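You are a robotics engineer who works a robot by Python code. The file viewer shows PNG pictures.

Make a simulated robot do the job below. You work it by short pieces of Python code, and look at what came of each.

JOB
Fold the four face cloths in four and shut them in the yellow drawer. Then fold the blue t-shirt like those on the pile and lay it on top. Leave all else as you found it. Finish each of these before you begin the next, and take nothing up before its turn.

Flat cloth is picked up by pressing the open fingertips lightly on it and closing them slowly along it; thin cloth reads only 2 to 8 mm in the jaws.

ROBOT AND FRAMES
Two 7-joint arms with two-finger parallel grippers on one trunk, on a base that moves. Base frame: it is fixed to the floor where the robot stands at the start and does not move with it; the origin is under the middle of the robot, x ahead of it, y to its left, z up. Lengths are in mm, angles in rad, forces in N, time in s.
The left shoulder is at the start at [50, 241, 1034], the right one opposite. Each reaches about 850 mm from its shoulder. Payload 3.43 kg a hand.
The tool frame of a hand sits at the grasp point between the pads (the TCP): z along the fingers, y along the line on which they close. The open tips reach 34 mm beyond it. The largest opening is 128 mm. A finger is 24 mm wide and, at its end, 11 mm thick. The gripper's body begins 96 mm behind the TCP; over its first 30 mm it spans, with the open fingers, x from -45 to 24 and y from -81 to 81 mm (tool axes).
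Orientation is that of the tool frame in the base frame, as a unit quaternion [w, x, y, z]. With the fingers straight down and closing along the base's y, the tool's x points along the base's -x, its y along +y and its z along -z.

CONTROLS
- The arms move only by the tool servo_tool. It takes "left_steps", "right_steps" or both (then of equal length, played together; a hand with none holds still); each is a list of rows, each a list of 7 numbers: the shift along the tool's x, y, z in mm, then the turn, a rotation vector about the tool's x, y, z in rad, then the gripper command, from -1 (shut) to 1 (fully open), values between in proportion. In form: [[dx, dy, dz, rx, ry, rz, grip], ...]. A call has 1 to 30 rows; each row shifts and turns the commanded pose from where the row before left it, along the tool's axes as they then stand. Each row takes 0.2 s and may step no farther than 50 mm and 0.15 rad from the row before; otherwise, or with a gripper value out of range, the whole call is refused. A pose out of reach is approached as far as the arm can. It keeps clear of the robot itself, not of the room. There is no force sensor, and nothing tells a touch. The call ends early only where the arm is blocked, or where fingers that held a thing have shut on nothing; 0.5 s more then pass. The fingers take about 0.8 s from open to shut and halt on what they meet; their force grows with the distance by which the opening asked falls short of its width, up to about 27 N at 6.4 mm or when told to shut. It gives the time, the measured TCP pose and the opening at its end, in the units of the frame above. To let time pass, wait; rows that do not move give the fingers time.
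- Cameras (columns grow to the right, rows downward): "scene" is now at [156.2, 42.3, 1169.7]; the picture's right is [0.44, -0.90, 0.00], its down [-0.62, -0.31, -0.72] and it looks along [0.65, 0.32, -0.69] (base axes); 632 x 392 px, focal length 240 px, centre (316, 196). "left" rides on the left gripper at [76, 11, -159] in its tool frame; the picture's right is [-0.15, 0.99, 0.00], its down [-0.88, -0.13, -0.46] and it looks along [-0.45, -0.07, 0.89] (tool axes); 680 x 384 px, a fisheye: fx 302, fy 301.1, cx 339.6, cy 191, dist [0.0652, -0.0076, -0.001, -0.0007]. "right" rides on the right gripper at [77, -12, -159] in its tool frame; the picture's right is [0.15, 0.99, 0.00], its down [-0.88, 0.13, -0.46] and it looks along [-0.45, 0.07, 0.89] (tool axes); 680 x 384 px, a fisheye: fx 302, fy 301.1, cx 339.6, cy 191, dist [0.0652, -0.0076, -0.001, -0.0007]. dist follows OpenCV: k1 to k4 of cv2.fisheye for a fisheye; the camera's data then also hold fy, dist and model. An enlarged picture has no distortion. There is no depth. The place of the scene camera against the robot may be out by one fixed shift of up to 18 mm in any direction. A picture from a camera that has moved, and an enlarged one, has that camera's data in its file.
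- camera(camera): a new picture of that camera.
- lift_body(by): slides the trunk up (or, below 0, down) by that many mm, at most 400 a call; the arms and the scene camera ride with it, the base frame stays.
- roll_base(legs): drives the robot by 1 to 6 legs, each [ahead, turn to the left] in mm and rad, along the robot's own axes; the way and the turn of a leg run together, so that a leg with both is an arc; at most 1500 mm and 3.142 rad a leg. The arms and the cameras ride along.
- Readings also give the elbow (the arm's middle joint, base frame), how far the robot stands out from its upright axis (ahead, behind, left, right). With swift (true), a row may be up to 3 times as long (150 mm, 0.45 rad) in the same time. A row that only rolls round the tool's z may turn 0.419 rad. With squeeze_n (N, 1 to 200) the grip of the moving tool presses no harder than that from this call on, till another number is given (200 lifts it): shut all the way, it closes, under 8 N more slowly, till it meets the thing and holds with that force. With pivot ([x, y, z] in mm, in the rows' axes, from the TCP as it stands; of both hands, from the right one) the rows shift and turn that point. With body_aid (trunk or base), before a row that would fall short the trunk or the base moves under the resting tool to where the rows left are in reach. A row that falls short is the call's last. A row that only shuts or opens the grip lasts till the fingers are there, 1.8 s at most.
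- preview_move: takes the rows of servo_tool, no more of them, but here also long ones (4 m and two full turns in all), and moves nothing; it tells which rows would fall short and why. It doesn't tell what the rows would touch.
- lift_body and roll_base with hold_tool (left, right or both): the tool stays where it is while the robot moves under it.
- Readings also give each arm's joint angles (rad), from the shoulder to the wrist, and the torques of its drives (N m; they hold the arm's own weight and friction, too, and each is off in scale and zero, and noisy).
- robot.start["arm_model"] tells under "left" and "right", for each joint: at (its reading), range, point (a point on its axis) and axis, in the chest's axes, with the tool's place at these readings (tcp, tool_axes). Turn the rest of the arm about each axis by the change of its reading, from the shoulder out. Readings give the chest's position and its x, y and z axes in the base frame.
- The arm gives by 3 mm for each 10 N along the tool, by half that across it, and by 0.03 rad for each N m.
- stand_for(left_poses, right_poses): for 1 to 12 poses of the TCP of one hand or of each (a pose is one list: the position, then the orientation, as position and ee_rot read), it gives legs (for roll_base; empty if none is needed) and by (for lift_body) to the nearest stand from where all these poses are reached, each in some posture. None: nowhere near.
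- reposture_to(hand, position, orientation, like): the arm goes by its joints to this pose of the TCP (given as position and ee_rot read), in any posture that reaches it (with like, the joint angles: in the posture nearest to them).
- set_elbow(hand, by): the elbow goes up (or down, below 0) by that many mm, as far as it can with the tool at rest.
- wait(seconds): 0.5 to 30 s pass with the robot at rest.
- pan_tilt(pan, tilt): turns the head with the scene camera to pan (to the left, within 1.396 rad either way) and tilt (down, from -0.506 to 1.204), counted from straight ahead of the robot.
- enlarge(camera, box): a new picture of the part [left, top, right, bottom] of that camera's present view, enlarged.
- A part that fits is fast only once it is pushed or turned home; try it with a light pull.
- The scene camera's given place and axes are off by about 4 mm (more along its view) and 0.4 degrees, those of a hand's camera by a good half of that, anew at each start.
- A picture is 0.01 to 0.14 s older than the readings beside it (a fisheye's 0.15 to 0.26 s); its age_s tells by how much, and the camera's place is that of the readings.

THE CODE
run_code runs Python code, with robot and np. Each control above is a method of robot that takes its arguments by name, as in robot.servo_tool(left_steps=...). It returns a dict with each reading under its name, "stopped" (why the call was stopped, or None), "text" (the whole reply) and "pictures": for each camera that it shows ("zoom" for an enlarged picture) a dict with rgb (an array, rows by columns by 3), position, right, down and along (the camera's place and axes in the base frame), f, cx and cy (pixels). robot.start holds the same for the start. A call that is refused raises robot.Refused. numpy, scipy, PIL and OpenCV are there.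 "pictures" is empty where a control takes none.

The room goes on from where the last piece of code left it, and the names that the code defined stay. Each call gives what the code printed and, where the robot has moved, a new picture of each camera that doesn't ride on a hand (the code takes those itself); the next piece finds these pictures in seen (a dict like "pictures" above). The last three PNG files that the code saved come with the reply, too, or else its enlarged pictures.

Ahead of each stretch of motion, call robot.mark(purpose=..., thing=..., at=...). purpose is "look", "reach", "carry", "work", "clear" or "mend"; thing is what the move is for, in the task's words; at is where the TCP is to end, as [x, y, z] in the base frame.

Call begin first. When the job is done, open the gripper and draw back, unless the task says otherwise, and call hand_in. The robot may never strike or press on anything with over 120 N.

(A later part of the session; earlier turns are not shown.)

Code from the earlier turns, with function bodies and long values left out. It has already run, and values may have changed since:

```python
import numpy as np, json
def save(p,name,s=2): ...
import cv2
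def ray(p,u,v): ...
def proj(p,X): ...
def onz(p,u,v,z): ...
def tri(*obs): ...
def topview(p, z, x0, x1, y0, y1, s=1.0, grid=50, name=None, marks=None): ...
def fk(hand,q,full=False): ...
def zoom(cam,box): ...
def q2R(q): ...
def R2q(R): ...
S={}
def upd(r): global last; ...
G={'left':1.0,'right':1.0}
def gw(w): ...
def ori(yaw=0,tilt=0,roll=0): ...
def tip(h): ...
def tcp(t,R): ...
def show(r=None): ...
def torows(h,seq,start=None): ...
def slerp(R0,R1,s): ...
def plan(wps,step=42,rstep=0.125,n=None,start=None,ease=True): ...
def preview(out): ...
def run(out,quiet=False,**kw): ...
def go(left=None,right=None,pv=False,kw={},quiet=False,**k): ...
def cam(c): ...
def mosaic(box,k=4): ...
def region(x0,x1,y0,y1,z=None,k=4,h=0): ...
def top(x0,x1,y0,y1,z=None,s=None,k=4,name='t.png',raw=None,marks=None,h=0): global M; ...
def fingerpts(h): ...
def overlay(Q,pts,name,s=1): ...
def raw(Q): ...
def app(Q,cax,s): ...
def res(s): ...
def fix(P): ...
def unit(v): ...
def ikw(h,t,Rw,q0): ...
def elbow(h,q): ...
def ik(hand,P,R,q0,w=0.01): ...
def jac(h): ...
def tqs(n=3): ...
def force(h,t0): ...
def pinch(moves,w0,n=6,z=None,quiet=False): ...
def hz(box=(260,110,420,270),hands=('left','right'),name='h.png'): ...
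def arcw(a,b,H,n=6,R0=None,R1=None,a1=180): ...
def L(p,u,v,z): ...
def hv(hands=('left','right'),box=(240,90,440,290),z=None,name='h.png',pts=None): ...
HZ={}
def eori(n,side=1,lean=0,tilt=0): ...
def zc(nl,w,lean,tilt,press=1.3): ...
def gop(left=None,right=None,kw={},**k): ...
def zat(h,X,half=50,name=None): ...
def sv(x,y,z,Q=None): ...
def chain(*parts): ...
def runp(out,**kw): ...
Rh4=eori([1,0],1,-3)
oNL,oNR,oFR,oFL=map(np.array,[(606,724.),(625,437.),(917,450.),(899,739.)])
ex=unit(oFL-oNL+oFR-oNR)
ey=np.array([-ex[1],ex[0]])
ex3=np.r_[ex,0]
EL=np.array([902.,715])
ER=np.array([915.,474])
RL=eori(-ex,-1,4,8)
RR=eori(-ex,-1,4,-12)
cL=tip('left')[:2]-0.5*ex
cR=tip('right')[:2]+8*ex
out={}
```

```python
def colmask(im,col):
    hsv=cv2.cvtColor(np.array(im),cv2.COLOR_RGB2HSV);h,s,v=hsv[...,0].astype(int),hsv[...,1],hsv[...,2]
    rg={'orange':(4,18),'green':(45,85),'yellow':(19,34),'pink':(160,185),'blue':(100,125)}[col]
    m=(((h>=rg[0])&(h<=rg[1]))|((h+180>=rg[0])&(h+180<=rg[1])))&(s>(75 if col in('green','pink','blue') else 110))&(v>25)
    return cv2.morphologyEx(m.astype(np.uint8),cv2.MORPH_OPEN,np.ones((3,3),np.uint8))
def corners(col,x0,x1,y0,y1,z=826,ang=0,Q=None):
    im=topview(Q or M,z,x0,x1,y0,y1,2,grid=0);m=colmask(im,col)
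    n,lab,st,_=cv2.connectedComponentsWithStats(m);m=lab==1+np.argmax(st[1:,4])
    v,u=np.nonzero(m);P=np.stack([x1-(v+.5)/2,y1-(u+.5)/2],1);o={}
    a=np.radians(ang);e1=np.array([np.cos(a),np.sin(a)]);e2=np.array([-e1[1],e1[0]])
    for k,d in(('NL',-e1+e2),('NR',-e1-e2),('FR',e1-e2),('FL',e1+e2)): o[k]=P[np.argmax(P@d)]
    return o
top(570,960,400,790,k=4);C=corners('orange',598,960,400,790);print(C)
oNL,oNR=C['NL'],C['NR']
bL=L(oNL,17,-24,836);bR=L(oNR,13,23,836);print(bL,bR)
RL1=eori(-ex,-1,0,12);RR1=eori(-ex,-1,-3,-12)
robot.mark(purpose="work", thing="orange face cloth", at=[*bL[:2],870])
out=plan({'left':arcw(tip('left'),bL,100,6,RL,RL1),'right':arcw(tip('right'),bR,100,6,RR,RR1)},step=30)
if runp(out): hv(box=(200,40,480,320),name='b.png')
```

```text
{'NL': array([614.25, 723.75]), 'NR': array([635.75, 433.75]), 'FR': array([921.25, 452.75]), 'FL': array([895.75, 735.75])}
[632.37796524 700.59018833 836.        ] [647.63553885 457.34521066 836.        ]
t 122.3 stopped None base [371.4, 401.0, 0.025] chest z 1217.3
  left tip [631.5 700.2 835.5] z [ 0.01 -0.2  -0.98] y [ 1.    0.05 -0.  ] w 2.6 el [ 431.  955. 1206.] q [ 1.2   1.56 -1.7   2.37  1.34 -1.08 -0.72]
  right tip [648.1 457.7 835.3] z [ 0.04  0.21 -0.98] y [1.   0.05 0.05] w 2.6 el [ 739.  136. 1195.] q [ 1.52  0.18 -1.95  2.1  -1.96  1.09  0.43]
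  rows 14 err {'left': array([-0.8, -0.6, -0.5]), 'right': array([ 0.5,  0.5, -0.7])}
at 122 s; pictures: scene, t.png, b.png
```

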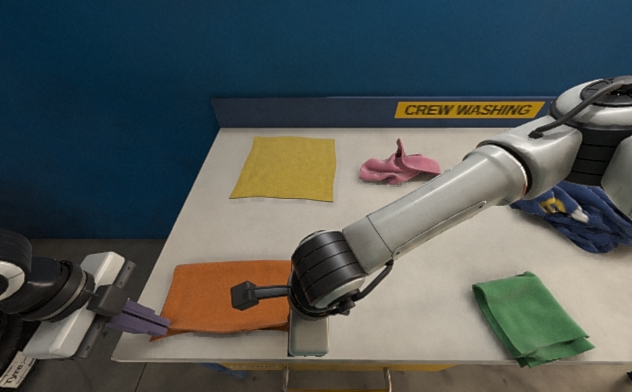

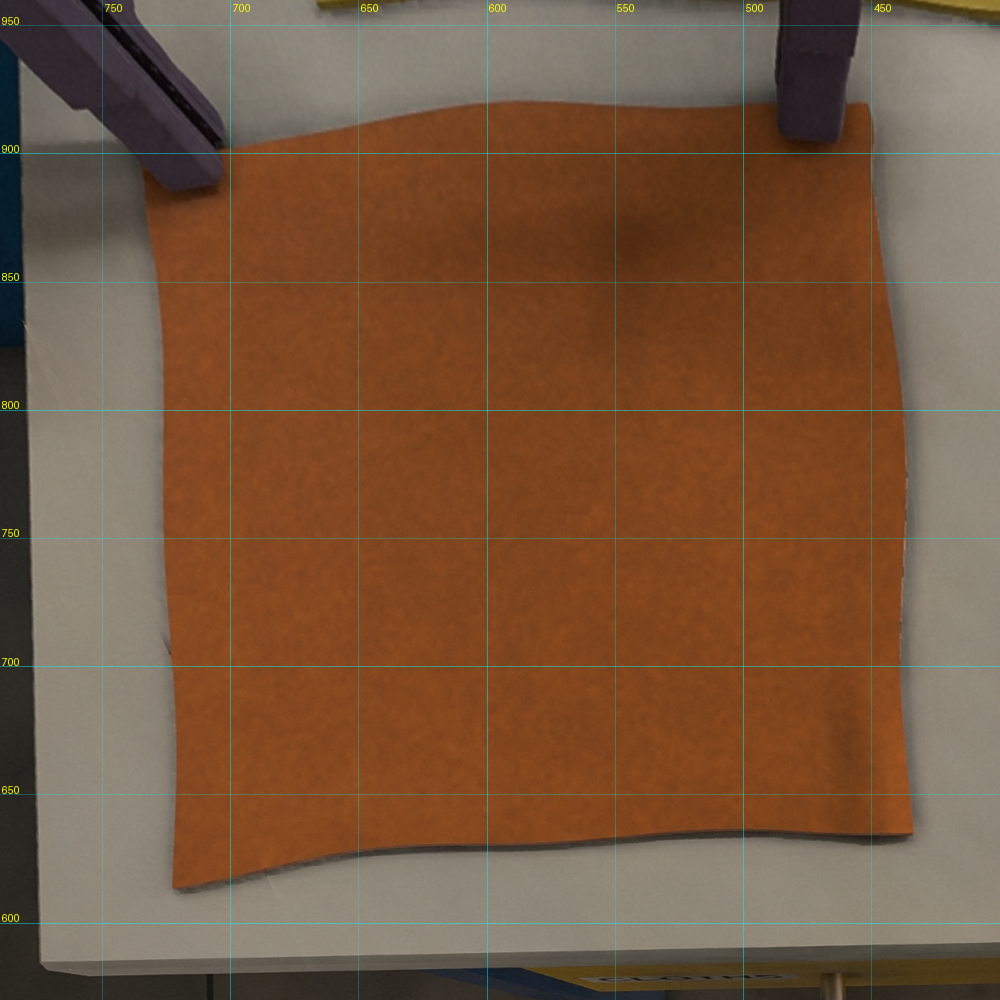

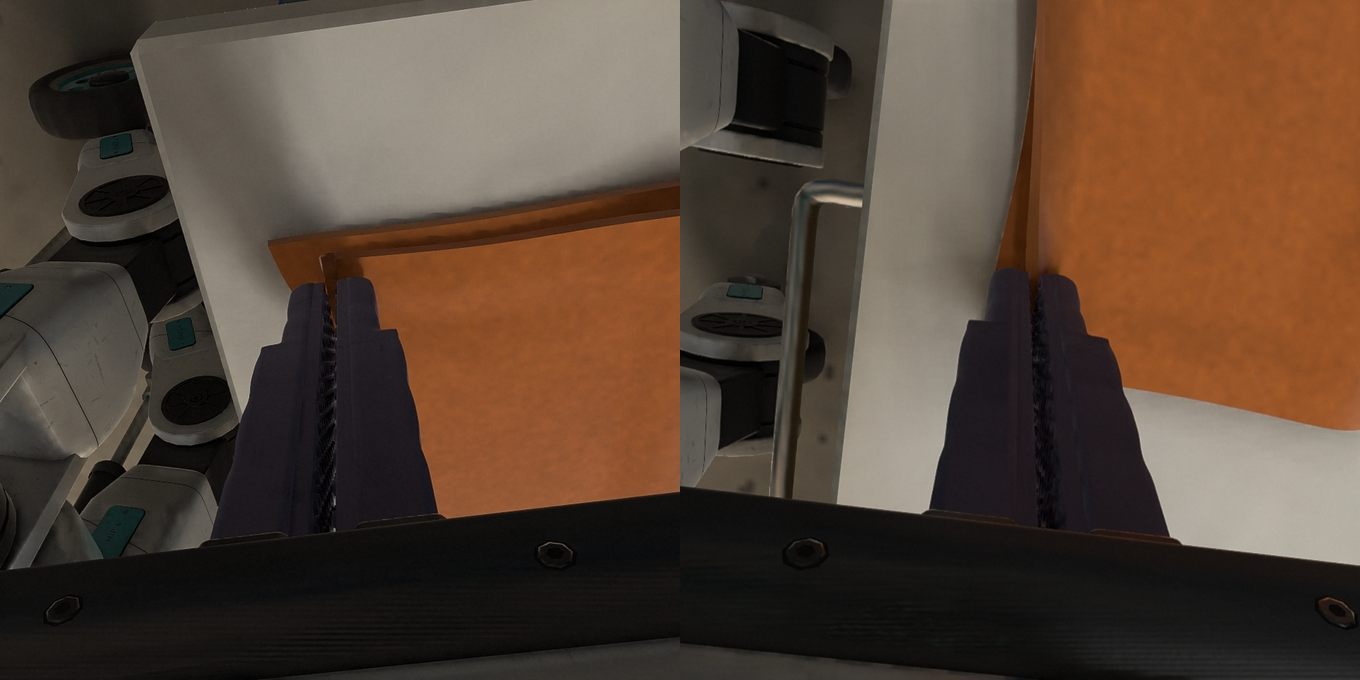

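```python
robot.mark(purpose="clear", thing="orange face cloth", at=[690,700,940])
tl,tr=tip('left'),tip('right')
RL2=eori(-ex,-1,5,12)
out=chain(({'left':[(tl+[-8,3,-2],RL2,None)],'right':[(tr+[-5,0,-1.5],None,None)]},dict(n=2,ease=False)),
 ({'left':[(tl+[-14,3,-1.5],None,16)],'right':[(tr+[-11,0,-1],None,16)]},dict(n=3,ease=False)),
 ({'left':[(tl+[-24,3,0],eori(-ex,-1,9,12),None),(tl+[-20,3,25],None,None),(tl+[70,0,80],RL2,None)],'right':[(tr+[-21,0,0],eori(-ex,-1,0,-12),None),(tr+[-17,0,25],None,None),(tr+[50,-130,80],None,None)]},dict(step=28)))
if runp(out): top(570,860,400,790,k=5);print(corners('orange',598,860,400,790,z=828))
```

```text
t 125.8 stopped None base [371.4, 401.1, 0.025] chest z 1216.4
  left tip [702.6 700.8 915.7] z [-0.08 -0.22 -0.97] y [ 1.    0.04 -0.09] w 15.7 el [ 490.  947. 1207.] q [ 1.45  1.37 -1.57  2.14  1.7  -1.4  -0.8 ]
  right tip [698.2 326.6 914. ] z [-0.01  0.21 -0.98] y [1.   0.05 0.  ] w 15.7 el [ 678.  -22. 1244.] q [ 1.71  0.73 -1.86  2.27 -1.61  1.14 -0.06]
  rows 14 err {'left': array([1.1, 0.8, 0.2]), 'right': array([-0.1, -1.2, -1.3])}
{'NL': array([600.25, 720.25]), 'NR': array([634.25, 436.25]), 'FR': array([781.75, 444.75]), 'FL': array([746.75, 734.75])}
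at 126 s; pictures: scene, t.png
```

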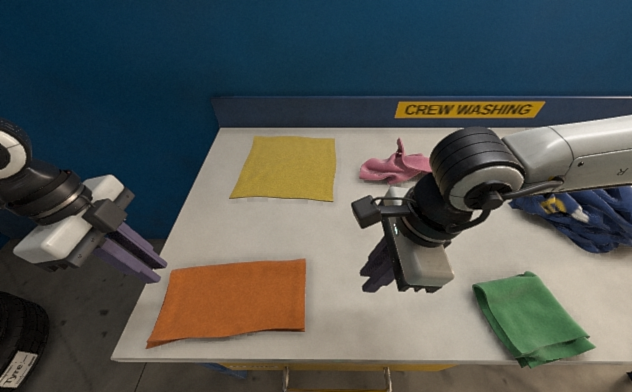

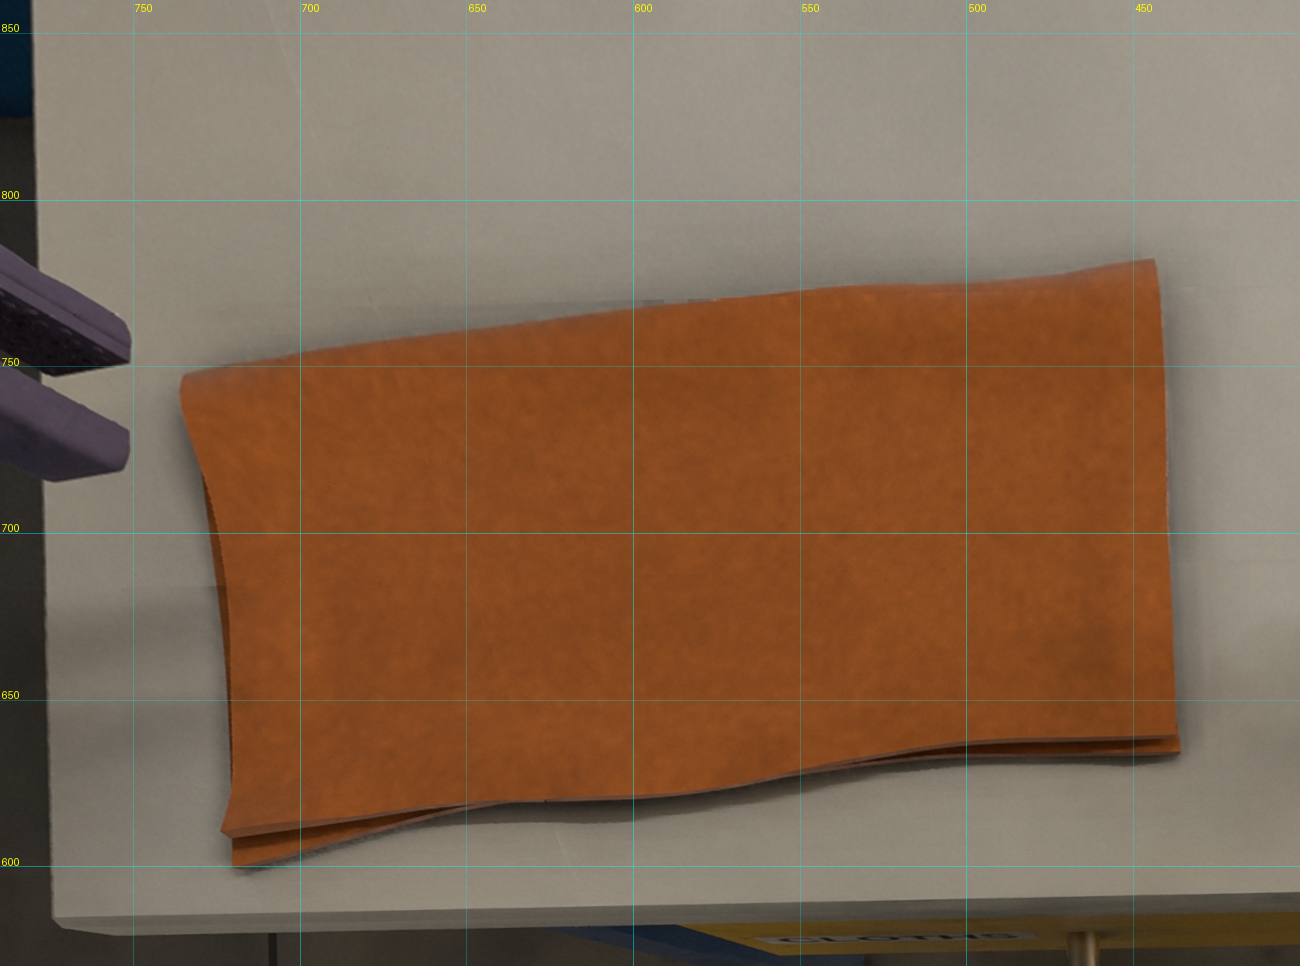

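```python
oNR=np.array([636.,437.5]);oFR=np.array([779.,443.]);oNL=np.array([605.,721]);oFL=np.array([746.,733])
n=unit([-0.07,1]);e=np.array([n[1],-n[0]])
W2=42
cN=oNR+22*e+(6+W2/2)*n;cF=oFR-24*e+(6+W2/2)*n;print(cN,cF)
def RN(lean,nn=None,t=6): return eori(n if nn is None else nn,1,lean,t)
def RF(lean,nn=None,t=18): return eori(n if nn is None else nn,-1,lean,t)
print(RN(0)[:,2],RF(0)[:,2],RF(-15)[:,2])
def both(a,d,z,lean): return [(np.r_[cF+d,z],RF(lean),None)],[(np.r_[cN+d,z],RN(lean),None)]
wl=[((*cF,885),RF(0),W2),((*cF,829),None,None)];wr=[((*cN,885),RN(0),W2),((*cN,829),None,None)]
for d,z,ln in(((0,-215),850,0),((0,-110),930,-8),((0,15),845,-15)):
    l,r=both(0,np.array(d),z,ln);wl+=l;wr+=r
out=go(left=wl,right=wr,pv=True)
```

```text
[656.06091083 465.97033292] [753.17319834 468.25819305]
[ 0.10427331  0.00729913 -0.9945219 ] [-0.30826267 -0.02157839 -0.95105652] [-0.29107413 -0.26712906 -0.91865005]
39 left hand would fall short: row 21 (row 21: the arm would meet the robot's body; short by 17.0 mm and 0.0 rad; another posture of the arm reaches the last pose; with body_aid the robot looks for a place from which the rows are in reach)
at 126 s; pictures: scene
```

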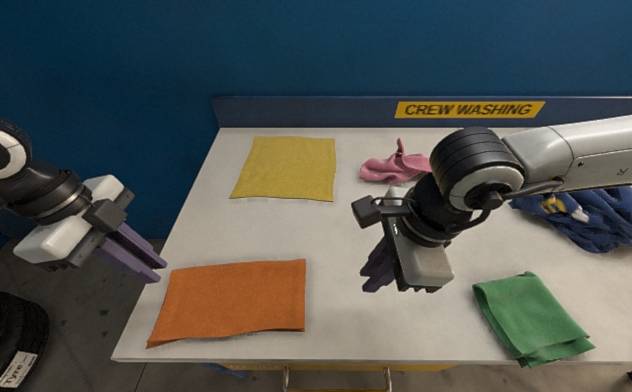

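```python
for dr in(190,165,140):
    wl=[((*cF,885),RF(0),W2),((*cF,829),None,None)];wr=[((*cN,885),RN(0),W2),((*cN,829),None,None)]
    for d,z,ln in(((10,-dr),850,0),((5,-dr+105),930,-8),((0,-dr+225),845,-18)):
        l,r=both(0,np.array(d),z,ln);wl+=l;wr+=r
    print(dr);out=go(left=wl,right=wr,pv=True)
```

```text
190
39 right hand would fall short: row 30 (row 30: the arm would meet the robot's body; short by 19.0 mm and 0.017 rad; no clear posture reaches the last pose from here; it does with the tool turned by [0.175, 0.192, -0.035] rad about the base axes; with body_aid the robot looks for a place from which the rows are in reach)
165
37 right hand would fall short: row 29, 30 (row 29: the arm would meet the robot's body; short by 18.0 mm and 0.017 rad; no clear posture reaches the last pose from here; it does with the tool turned by [0.175, 0.192, -0.035] rad about the base axes; with body_aid the robot looks for a place from which the rows are in reach)
140
35 right hand would fall short: row 28, 29, 30 (row 28: the arm would meet the robot's body; short by 35.0 mm and 0.035 rad; no clear posture reaches the last pose from here; it does with the tool turned by [0.349, 0.384, -0.087] rad about the base axes; with body_aid the robot looks for a place from which the rows are in reach)
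at 126 s; pictures: scene
```

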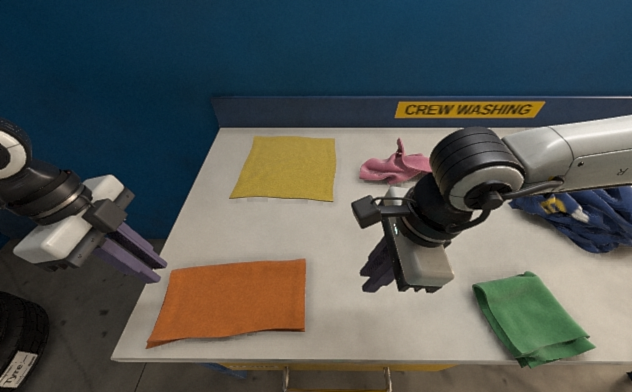

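```python
for dr,le in((190,-8),(175,-5)):
    wl=[((*cF,885),RF(0),W2),((*cF,829),None,None)];wr=[((*cN,885),RN(0),W2),((*cN,829),None,None)]
    for d,z,ln in(((15,-dr),850,0),((8,-dr+105),930,-4),((0,-dr+235),845,le)):
        l,r=both(0,np.array(d),z,ln);wl+=l;wr+=r
    print(dr);out=go(left=wl,right=wr,pv=True)
for tf in(0,6,12):
    print('far tilt',tf);out=go(left=[((*cF,885),RF(0,t=tf),W2),((*cF,829),None,None)],right=[((*cN,885),RN(0),W2),((*cN,829),None,None)],pv=True)
```

```text
190
39 every row is in reach
175
39 every row is in reach
far tilt 0
17 every row is in reach
far tilt 6
17 every row is in reach
far tilt 12
17 every row is in reach
at 126 s; pictures: scene
```

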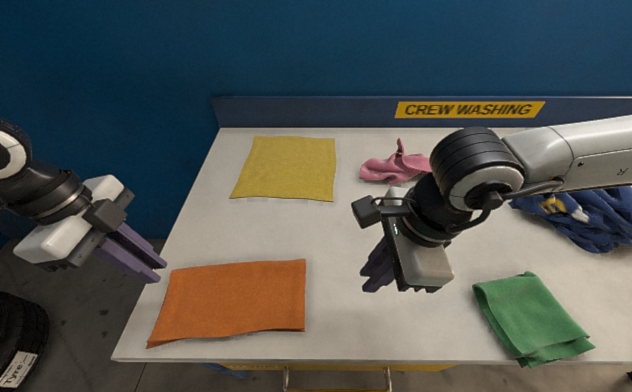

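```python
from scipy.spatial import cKDTree
def boxpts(x0,x1,y0,y1,z0,z1,d=12):
    g=np.meshgrid(*[np.linspace(a,b,max(2,int(abs(b-a)/d)+1)) for a,b in((x0,x1),(y0,y1),(z0,z1))]);return np.stack([a.ravel() for a in g],1)
sph=np.random.default_rng(1).normal(size=(300,3));sph/=np.linalg.norm(sph,axis=1)[:,None]
HB=np.vstack([boxpts(-28,24,-83,83,-165,-96),boxpts(-55,-28,-30,30,-175,-110),boxpts(-40,40,-40,40,-200,-160),boxpts(50,105,-35,35,-195,-150),sph*66+[0,0,-236]])
def handpts(p,R,g):
    w=(g+1)*32;F=np.vstack([boxpts(-13,13,s*w,s*(w+15),-96,34) for s in(1,-1)])
    return np.vstack([HB,F])@R.T+p
def clear(out):
    N=len(next(iter(out.values())));o=[];zmin=[]
    for i in range(N):
        P={h:handpts(*(out[h][i] if h in out else (S[h]['p'],S[h]['R'],G[h]))) for h in('left','right')}
        o.append(cKDTree(P['left']).query(P['right'])[0].min())
        zmin.append(min(P[h][:len(HB),2].min() for h in P))
    return round(min(o)),int(np.argmin(o)),round(min(zmin))
def runp(out,minclear=12,**kw):
    t=preview(out);c=clear(out)
    if 'short' in t or c[0]<minclear: print('NOT RUN:',t,'clear',c);return None
    print('clear',c);return run(out,**kw)
def gop(left=None,right=None,kw={},**k):
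    return runp(plan({h:v for h,v in(('left',left),('right',right)) if v},**k),**kw)
TN,TF=5,13
def RN(lean,nn=None): return eori(n if nn is None else nn,1,lean,TN)
def RF(lean,nn=None): return eori(n if nn is None else nn,-1,lean,TF)
robot.mark(purpose="reach", thing="orange face cloth", at=[*cN,862])
if gop(left=[((*cF,885),RF(0),W2),((*cF,848),None,None)],right=[((*cN,885),RN(0),W2),((*cN,848),None,None)]):
    hv(z=828,box=(220,70,460,310))
```

```text
NOT RUN: every row is in reach clear (7, 8, 969)
at 126 s; pictures: scene
```

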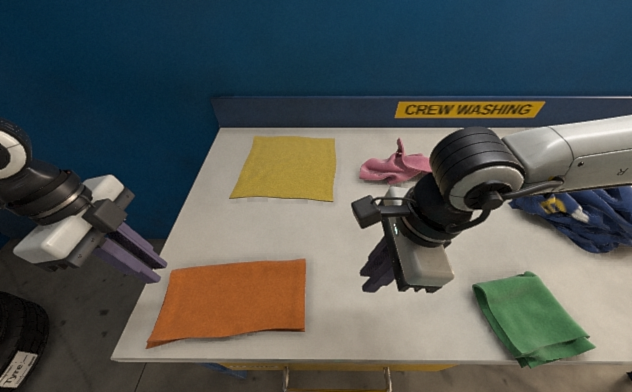

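```python
wl=[((790,590,905),slerp(S['left']['R'],RF(0),.7),W2),((*(cF+[10,10]),875),RF(0),W2),((*cF,848),None,None)]
wr=[((665,400,900),slerp(S['right']['R'],RN(0),.7),W2),((*cN,875),RN(0),W2),((*cN,848),None,None)]
if gop(left=wl,right=wr):
    hv(z=828,box=(220,70,460,310))
```

```text
clear (34, 15, 969)
t 129.5 stopped None base [371.4, 401.0, 0.025] chest z 1215.8
  left tip [753.4 468.9 847.2] z [-0.22 -0.01 -0.98] y [ 0.07 -1.   -0.  ] w 41.7 el [ 705.  748. 1158.] q [ 1.38  0.38 -1.66  1.64  1.6  -1.48 -1.83]
  right tip [656.2 466.1 847.6] z [ 0.08  0.   -1.  ] y [-0.07  1.   -0.  ] w 41.7 el [ 738.  205. 1226.] q [ 1.63 -0.05 -1.94  1.94 -1.73  1.24 -1.17]
  rows 16 err {'left': array([ 0.1,  0.5, -0.7]), 'right': array([ 0.3,  0.2, -0.4])}
at 129 s; pictures: scene, h.png
```

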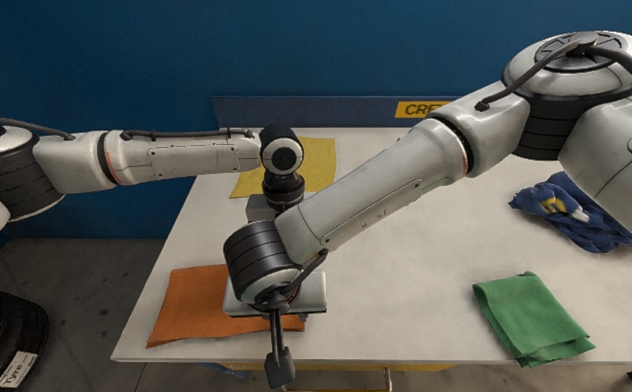

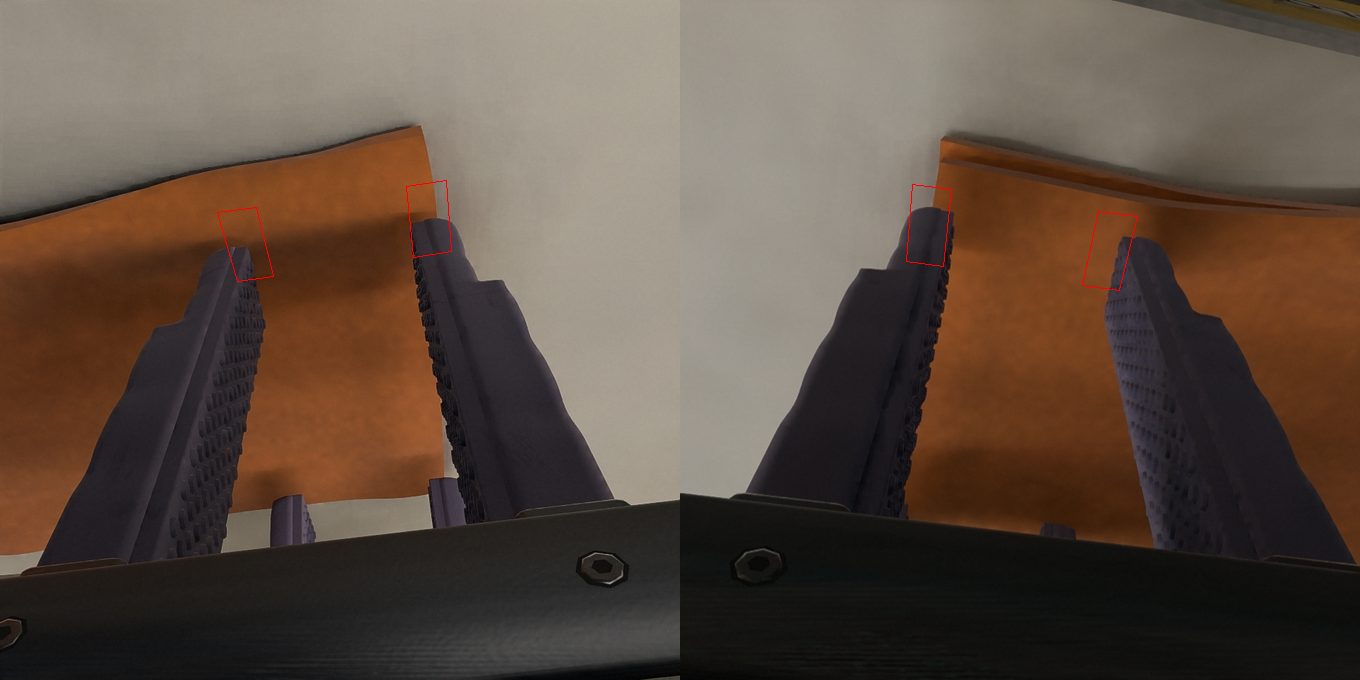

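```python
cN=cN+2*n
gop(left=[((*cF,828.3),RF(0),W2)],right=[((*cN,826.8),RN(0),W2)],step=10)
robot.mark(purpose="work", thing="orange face cloth", at=[*cN,885])
n3=np.r_[n,0]
pinch({'left':11*n3,'right':11*n3},W2,n=6)
gop(left=[(tip('left')+[2,-25,24],None,None)],right=[(tip('right')+[2,-25,24],None,None)],step=18)
hv(box=(240,90,440,290))
```

```text
clear (33, 0, 950)
t 130.5 stopped None base [371.4, 401.0, 0.025] chest z 1216.0
  left tip [753.2 467.6 829.1] z [-0.23 -0.02 -0.97] y [ 0.07 -1.    0.01] w 41.6 el [ 703.  746. 1148.] q [ 1.34  0.37 -1.67  1.61  1.58 -1.46 -1.86]
  right tip [656.2 468.1 827.8] z [ 0.09  0.   -1.  ] y [-0.07  1.   -0.  ] w 41.6 el [ 737.  211. 1214.] q [ 1.59 -0.07 -1.98  1.91 -1.78  1.22 -1.14]
  rows 3 err {'left': array([ 0.2, -0.5,  0.8]), 'right': array([0.1, 0.2, 1. ])}
t 137.3 stopped None base [371.4, 401.0, 0.025] chest z 1215.8
  left tip [751.8 478.1 829.8] z [-0.23 -0.02 -0.97] y [ 0.07 -1.    0.01] w 7.4 el [ 699.  757. 1148.] q [ 1.34  0.41 -1.67  1.64  1.58 -1.46 -1.87]
  right tip [656.  478.3 828.4] z [ 0.09  0.01 -1.  ] y [-0.07  1.    0.  ] w 8.8 el [ 736.  219. 1213.] q [ 1.59 -0.1  -1.97  1.88 -1.78  1.22 -1.14]
  rows 8 err {'left': array([-0.6, -0.4,  0.7]), 'right': array([ 0.5, -0.9,  0.5])}
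clear (35, 0, 957)
t 138.4 stopped None base [371.4, 401.0, 0.025] chest z 1215.0
  left tip [753.9 453.2 852.3] z [-0.23 -0.02 -0.97] y [ 0.07 -1.    0.01] w 6.9 el [ 708.  737. 1156.] q [ 1.38  0.34 -1.64  1.61  1.61 -1.5  -1.82]
  right tip [657.3 453.8 850.9] z [ 0.09  0.01 -1.  ] y [-0.07  1.    0.  ] w 8.8 el [ 739.  194. 1233.] q [ 1.66 -0.02 -1.95  1.99 -1.74  1.22 -1.14]
  rows 3 err {'left': array([ 0. ,  0.1, -1.5]), 'right': array([-0.6,  0.5, -1.4])}
at 138 s; pictures: scene, h.png
```

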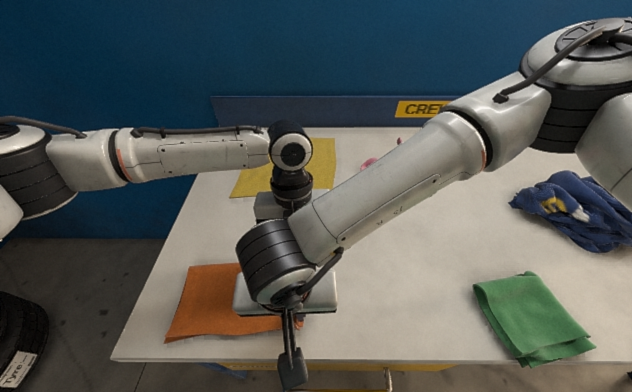

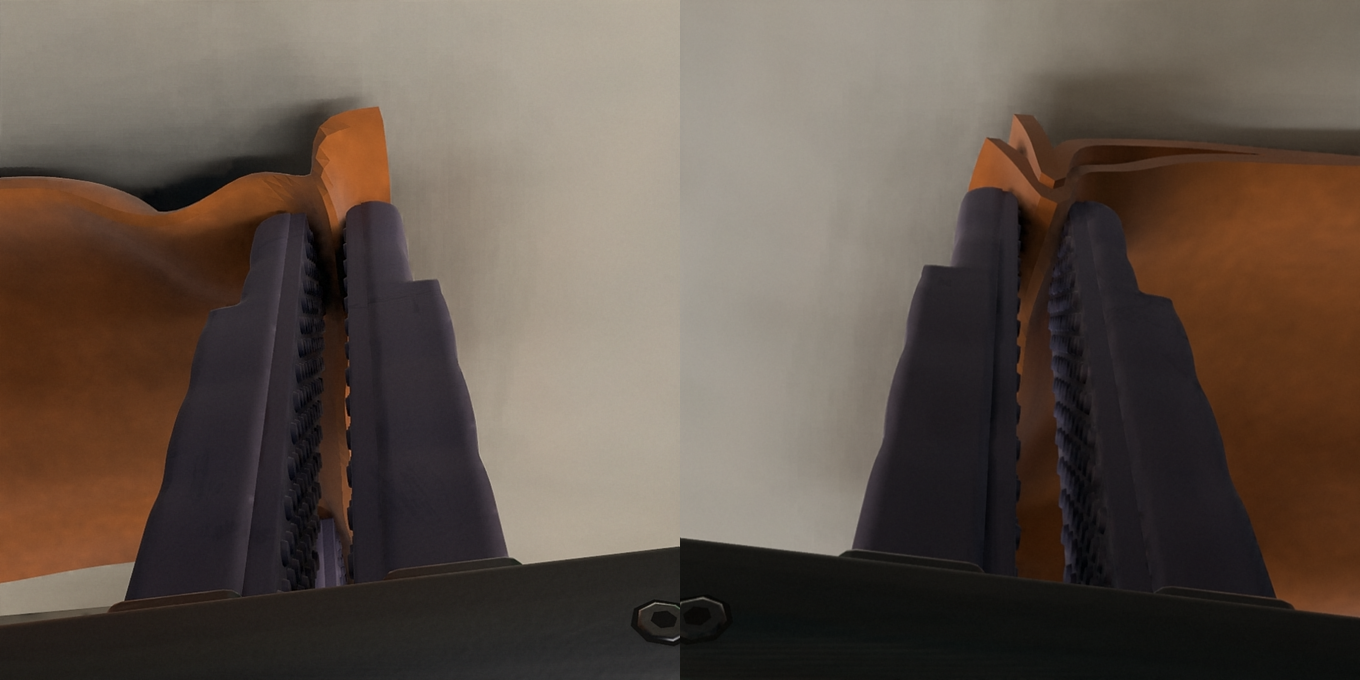

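```python
n2=unit([-0.03,1])
robot.mark(purpose="work", thing="orange face cloth", at=[672,275,884])
tl,tr=tip('left'),tip('right');mid=(tl+tr)/2;half=np.linalg.norm((tl-tr)[:2])/2
def pair(m,nn,lean,z):
    e=np.array([nn[1],-nn[0]]);m=np.array(m[:2],float)
    return (np.r_[m+half*e,z+1],RF(lean,nn),None),(np.r_[m-half*e,z],RN(lean,nn),None)
l,r=pair((722,278),n2,0,848)
if gop(left=[l],right=[r],step=36):
    top(570,860,200,640,k=4);save(cam('left'),'a.png',1);save(cam('right'),'b.png',1)
```

```text
clear (34, 5, 970)
t 140.1 stopped None base [371.4, 401.1, 0.025] chest z 1215.1
  left tip [770.5 280.2 848.6] z [-0.22 -0.01 -0.98] y [ 0.03 -1.   -0.  ] w 6.9 el [ 707.  553. 1153.] q [ 1.36 -0.26 -1.64  0.96  1.62 -1.52 -1.91]
  right tip [674.3 277.5 848.3] z [ 0.09  0.   -1.  ] y [-0.04  1.   -0.  ] w 8.8 el [ 700.   15. 1257.] q [ 1.77  0.57 -2.18  2.37 -1.92  1.13 -1.3 ]
  rows 6 err {'left': array([ 0.1,  0.7, -0.3]), 'right': array([0.4, 0.9, 0.3])}
at 140 s; pictures: scene, t.png, a.png, b.png
```

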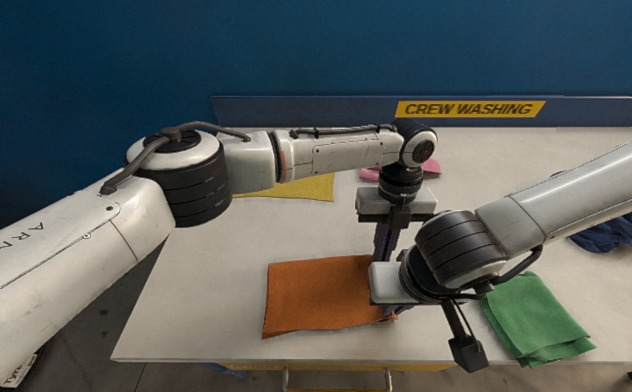

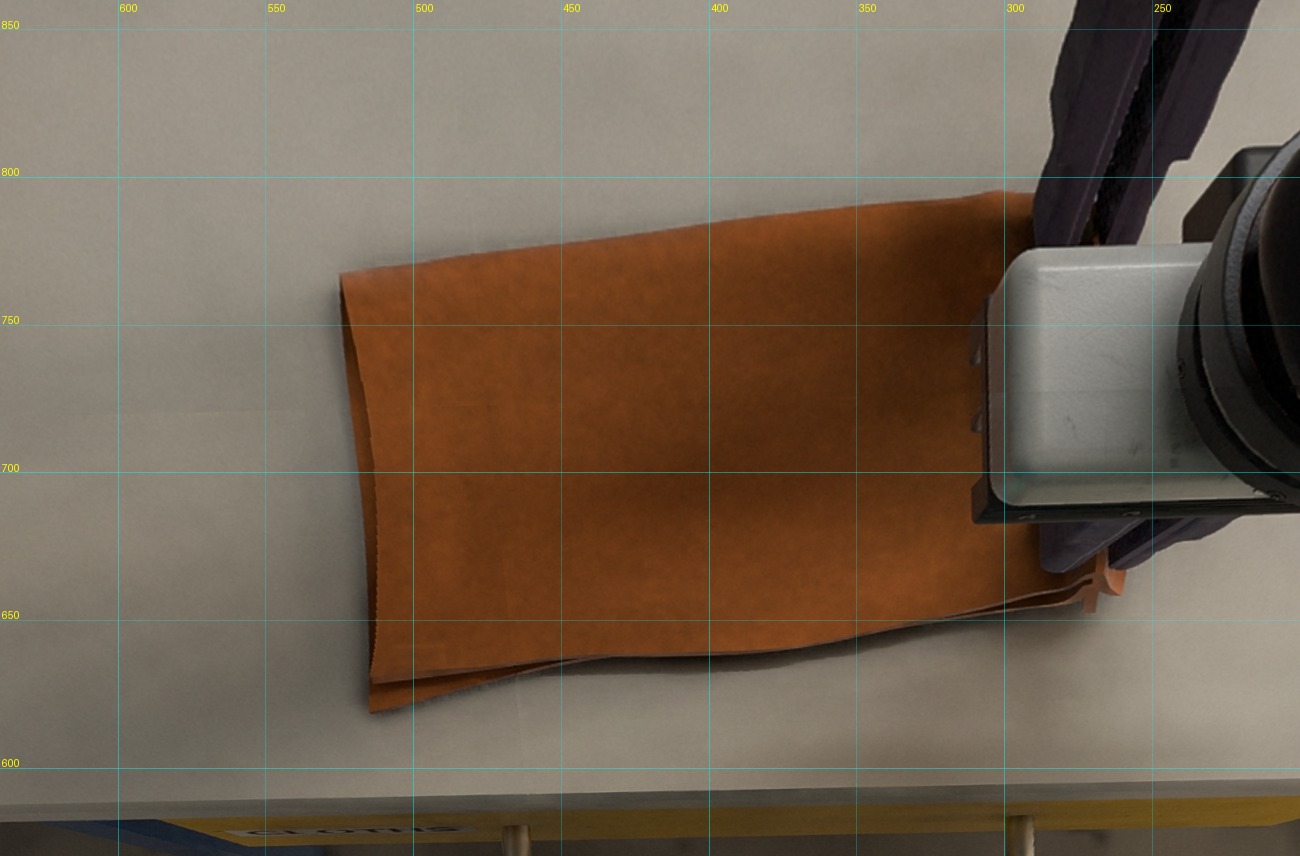

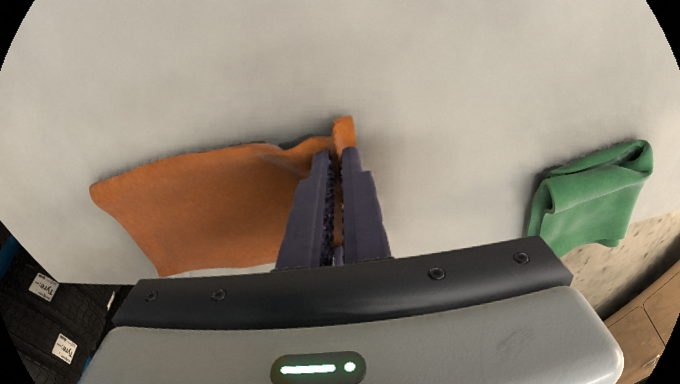

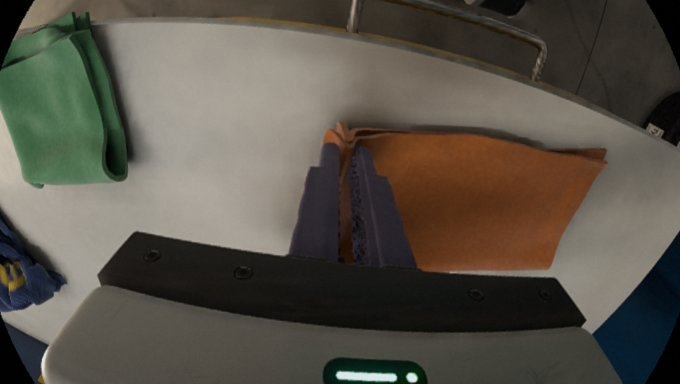

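```python
n3_=unit([-0.09,1])
def arcpair(m0,m1,z0,z1,H,nA,nB,le,n=6):
    wl=[];wr=[]
    for (p,_,_),s in zip(arcw((*m0,z0),(*m1,z1),H,n),np.linspace(0,1,n+1)[1:]):
        l,r=pair(p,unit(nA+(nB-nA)*s),le*s,p[2]);wl.append(l);wr.append(r)
    return wl,wr
wl,wr=arcpair((722,278),(699,480),848,842,78,n2,n3_,-12)
robot.mark(purpose="work", thing="orange face cloth", at=[651,483,876])
if gop(left=wl,right=wr,step=28):
    hv(box=(180,20,500,340))
```

```text
clear (33, 0, 944)
t 143.0 stopped None base [371.4, 401.0, 0.025] chest z 1216.2
  left tip [747.2 483.2 845.4] z [-0.21 -0.22 -0.95] y [ 0.09 -0.97  0.21] w 6.8 el [ 668.  810. 1137.] q [ 1.27  0.6  -1.55  1.78  1.59 -1.35 -1.96]
  right tip [653.  475.9 844.8] z [ 0.11 -0.2  -0.97] y [-0.08  0.98 -0.2 ] w 8.5 el [ 719.  275. 1237.] q [ 1.67 -0.28 -1.98  1.72 -1.55  1.35 -1.23]
  rows 12 err {'left': array([ 0.3, -1.1,  2.4]), 'right': array([2.1, 0.2, 2.8])}
at 143 s; pictures: scene, h.png
```

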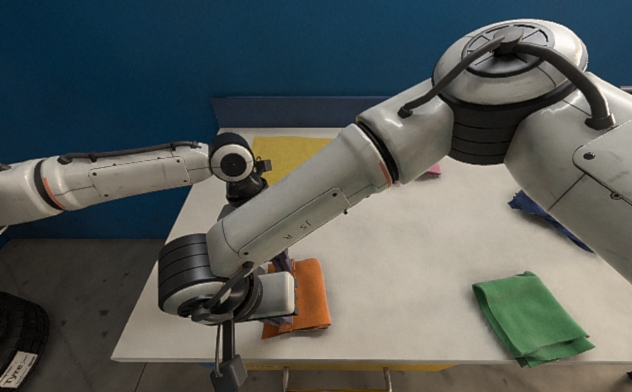

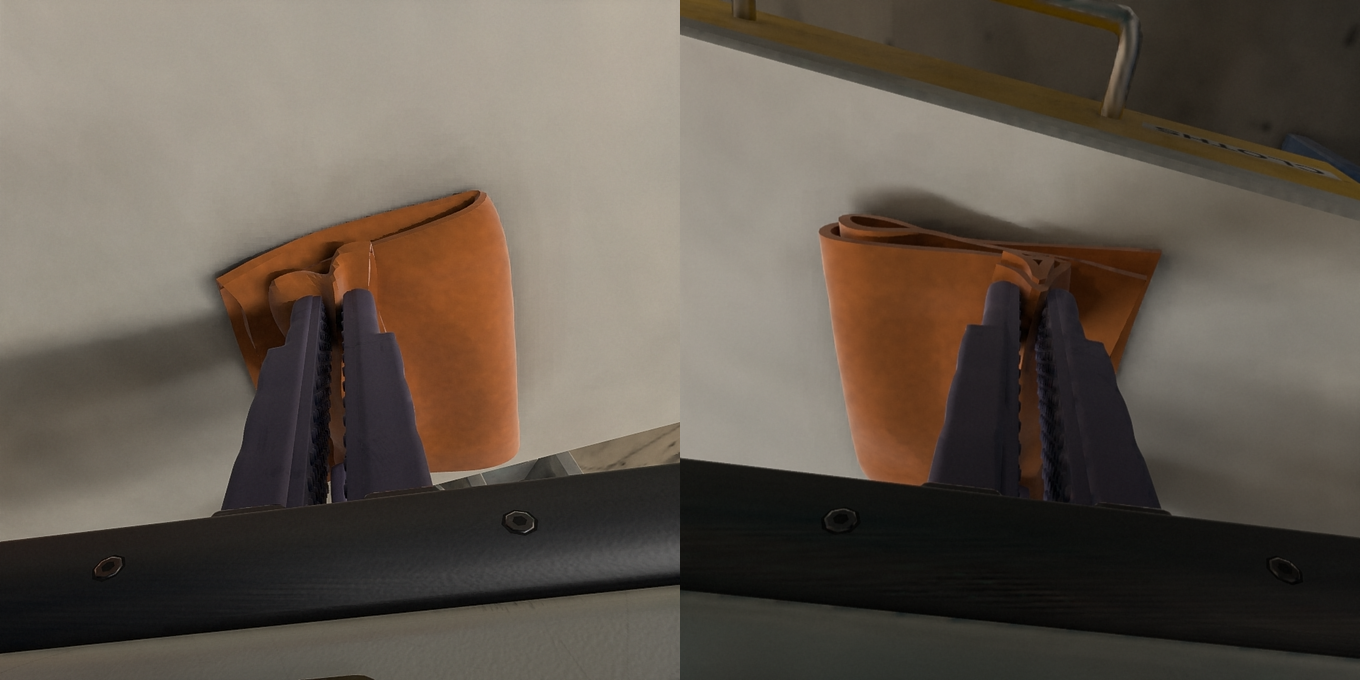

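```python
Z=HZ['right'];print([onz(Z,u,v,z).round() for u,v,z in((140,232,842),(160,218,835),(481,250,826),(185,475,838))])
Z=HZ['left'];print([onz(Z,u,v,z).round() for u,v,z in((488,195,838),(216,279,828),(518,450,838),(268,290,840))])
```

```text
[array([645., 390., 842.]), array([640., 395., 835.]), array([618., 520., 826.]), array([773., 417., 838.])]
[array([784., 422., 838.]), array([764., 526., 828.]), array([632., 385., 838.]), array([762., 508., 840.])]
at 143 s; pictures: none, as the robot has not moved
```

```python
def pair2(m,nn,lf,ln,z,tf=None,tn=None):
    e=np.array([nn[1],-nn[0]]);m=np.array(m[:2],float)
    return (np.r_[m+half*e,z],eori(nn,-1,lf,TF if tf is None else tf),None),(np.r_[m-half*e,z],eori(nn,1,ln,TN if tn is None else tn),None)
for lr,tn in((-35,-5),(-30,-5),(-25,-3),(-20,0)):
    W=[pair2((704,445),n3_,-25,-18,900,20,0),pair2((709,385),n3_,-40,lr,935,24,tn),pair2((704,440),n3_,-45,lr,905,24,tn),pair2((700,478),n3_,-45,lr,862,24,tn),pair2((698,505),n3_,-45,lr+8,862,24,tn)]
    out=plan({'left':[w[0] for w in W],'right':[w[1] for w in W]},step=25);print(lr,preview(out),clear(out))
```

```text
-35 right hand would fall short: row 9, 11, 12 (row 9: the arm would meet the robot's body; short by 31.0 mm and 0.0 rad; no clear posture reaches the last pose from here; it does with the tool turned by [0.262, 0.017, -0.017] rad about the base axes; with body_aid the robot looks for a place from which the rows are in reach) (34, 0, 880)
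-30 right hand would fall short: row 10, 11, 12 (row 10: the arm would meet the robot's body; short by 12.0 mm and 0.0 rad; no clear posture reaches the last pose from here; it does with the tool turned by [0.175, 0.175, -0.087] rad about the base axes; with body_aid the robot looks for a place from which the rows are in reach) (34, 0, 880)
-25 right hand would fall short: row 12 (row 12: the arm would meet the robot's body; short by 16.0 mm and 0.0 rad; no clear posture reaches the last pose from here; it does with the tool turned by [0.175, 0.192, -0.07] rad about the base axes; with body_aid the robot looks for a place from which the rows are in reach) (34, 0, 880)
-20 every row is in reach (34, 0, 880)
at 143 s; pictures: scene
```

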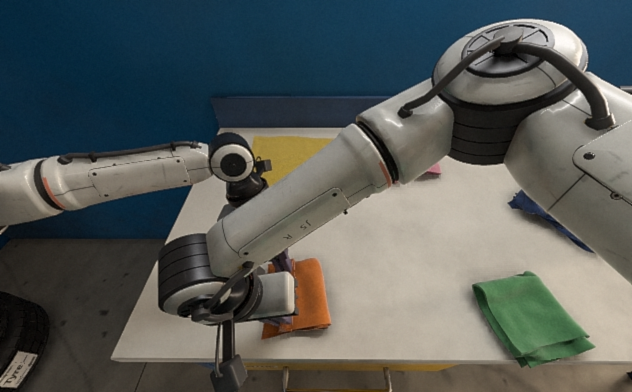

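```python
lr,tn=-23,-2
robot.mark(purpose="mend", thing="orange face cloth", at=[652,490,895])
W=[pair2((704,445),n3_,-25,-18,895,20,0),pair2((709,378),n3_,-40,lr,925,24,tn),pair2((704,435),n3_,-45,lr,902,24,tn),pair2((700,474),n3_,-45,lr,864,24,tn)]
if gop(left=[w[0] for w in W],right=[w[1] for w in W],step=25):
    hv(box=(180,20,500,340));top(570,860,300,640,k=4,z=835)
```

```text
NOT RUN: right hand would fall short: row 12 (row 12: the arm would meet the robot's body; short by 7.0 mm and 0.0 rad; another posture of the arm reaches the last pose; with body_aid the robot looks for a place from which the rows are in reach) clear (35, 0, 882)
at 143 s; pictures: scene
```

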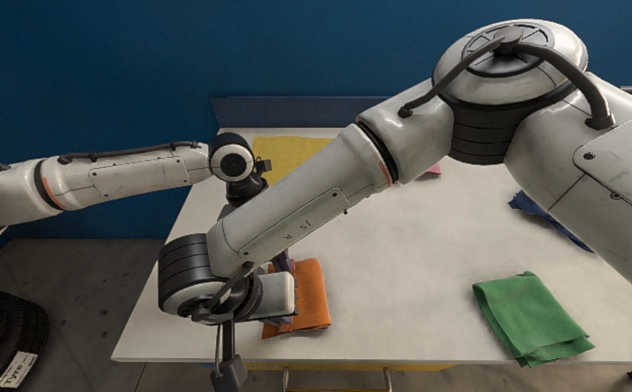

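```python
lr,tn=-20,-2
W=[pair2((704,445),n3_,-25,-18,895,20,0),pair2((709,378),n3_,-40,lr,925,24,tn),pair2((704,435),n3_,-45,lr,902,24,tn),pair2((700,474),n3_,-45,lr,864,24,tn)]
if gop(left=[w[0] for w in W],right=[w[1] for w in W],step=25):
    hv(box=(180,20,500,340));top(570,860,300,640,k=4,z=835)
```

```text
clear (35, 0, 882)
t 146.1 stopped None base [371.4, 401.0, 0.025] chest z 1216.2
  left tip [748.3 479.4 861.2] z [-0.35 -0.68 -0.64] y [ 0.06 -0.7   0.71] w 6.1 el [ 612.  849. 1087.] q [ 0.98  0.76 -1.29  1.56  2.03 -1.27 -2.69]
  right tip [651.6 468.2 862.4] z [-0.   -0.34 -0.94] y [-0.09  0.94 -0.34] w 8.2 el [ 717.  281. 1203.] q [ 1.54 -0.3  -1.87  1.53 -1.48  1.61 -1.37]
  rows 12 err {'left': array([ 0.3,  1.1, -2.9]), 'right': array([-0.4, -1.5, -1.6])}
at 146 s; pictures: scene, h.png, t.png
```

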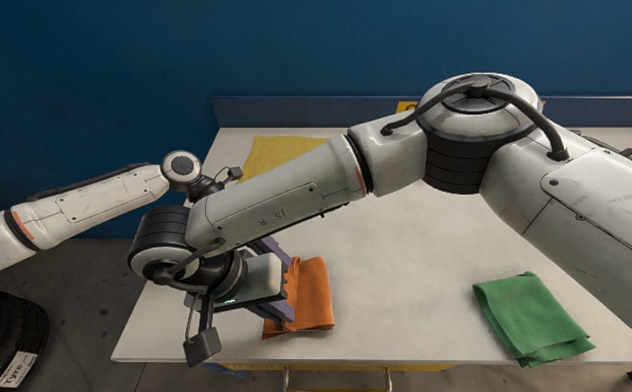

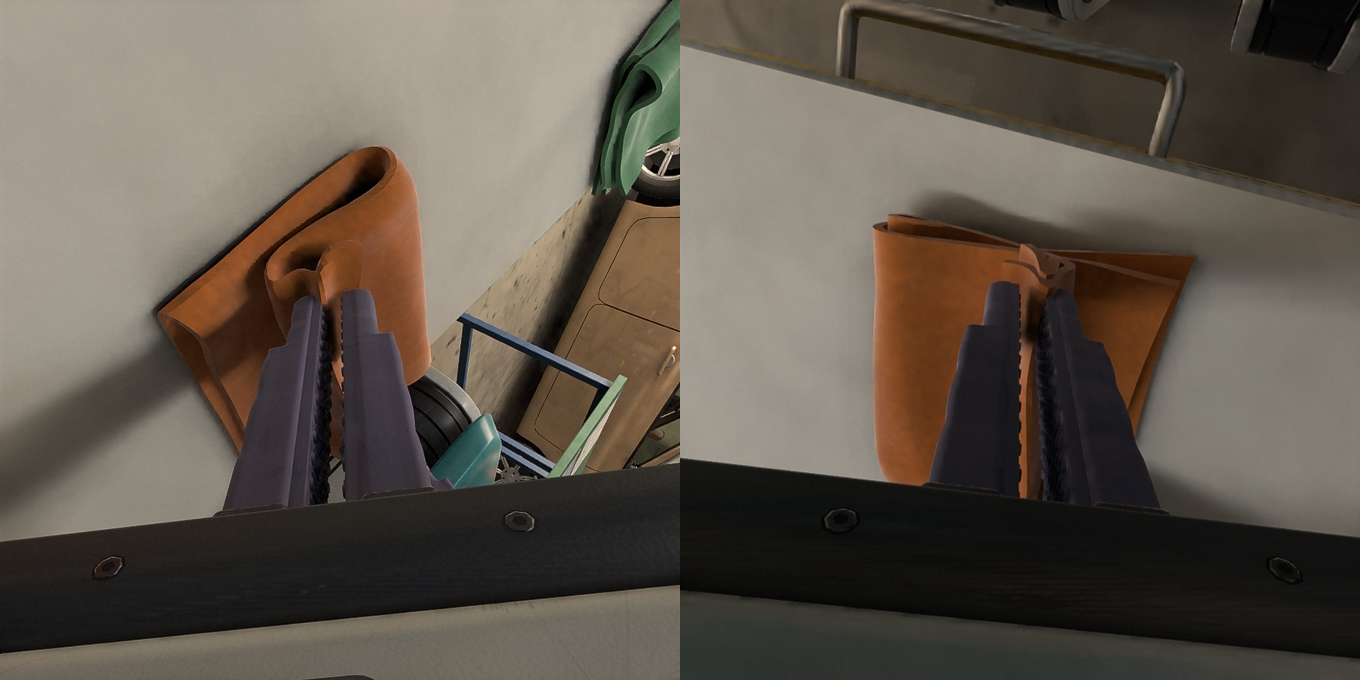

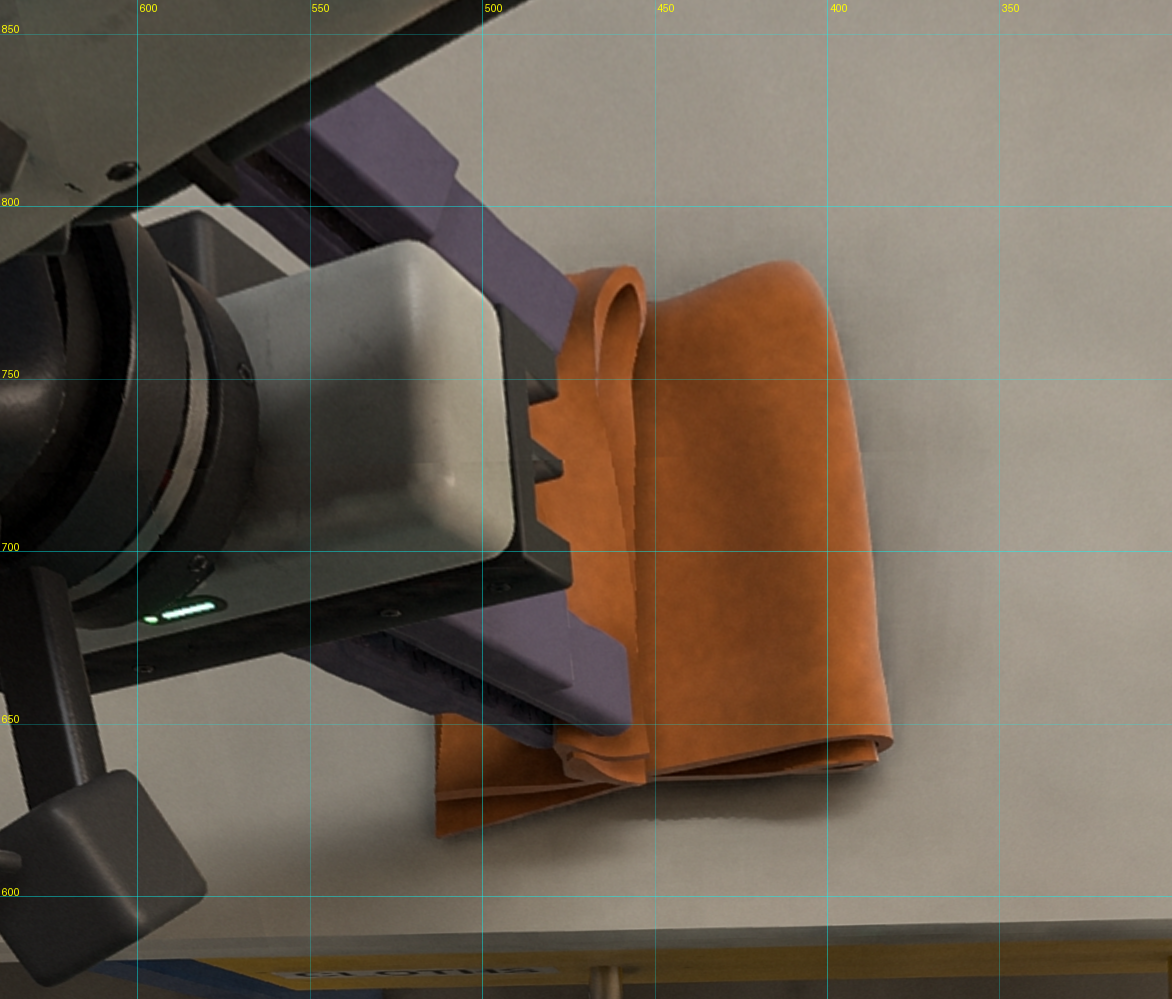

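```python
robot.mark(purpose="work", thing="orange face cloth", at=[646,535,884])
def wd(W,w=None): return {'left':[(x[0][0],x[0][1],w) for x in W],'right':[(x[1][0],x[1][1],w) for x in W]}
W1=[pair2((699,490),n3_,-45,-16,858,24,-2)]
W2_=[pair2((698,500),n3_,-38,-13,854,22,-2)]
W3=[pair2((696,525),n3_,-25,-6,848,20,-2),pair2((694,545),n3_,-20,0,850,20,-2)]
d3=wd(W3);d3['left']+=[((760,570,890),None,None),((790,640,940),eori(n3_,-1,0,10),None)];d3['right']+=[((655,530,895),eori(n3_,1,6,0),None),((690,400,950),eori(n3_,1,10,0),None)]
out=chain((wd(W1),dict(n=2,ease=False)),(wd(W2_,22),dict(n=3,ease=False)),(d3,dict(step=24)))
if runp(out): top(570,860,300,640,k=5,z=835,raw='r.png',h=30)
```

```text
clear (34, 7, 876)
t 150.1 stopped None base [371.4, 401.0, 0.025] chest z 1215.7
  left tip [790.3 639.8 941.7] z [-0.17 -0.01 -0.99] y [ 0.09 -1.   -0.  ] w 22.1 el [ 635.  865. 1192.] q [ 1.45  0.83 -1.44  1.76  1.64 -1.72 -2.14]
  right tip [689.7 400.3 948.6] z [-0.02  0.17 -0.98] y [-0.08  0.98  0.17] w 22.1 el [ 721.   55. 1231.] q [ 1.63  0.45 -1.63  2.15 -1.56  1.34 -1.5 ]
  rows 18 err {'left': array([ 0.1, -0.3,  1.7]), 'right': array([-0.1,  0.3, -1.4])}
at 150 s; pictures: scene, t.png, r.png
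```

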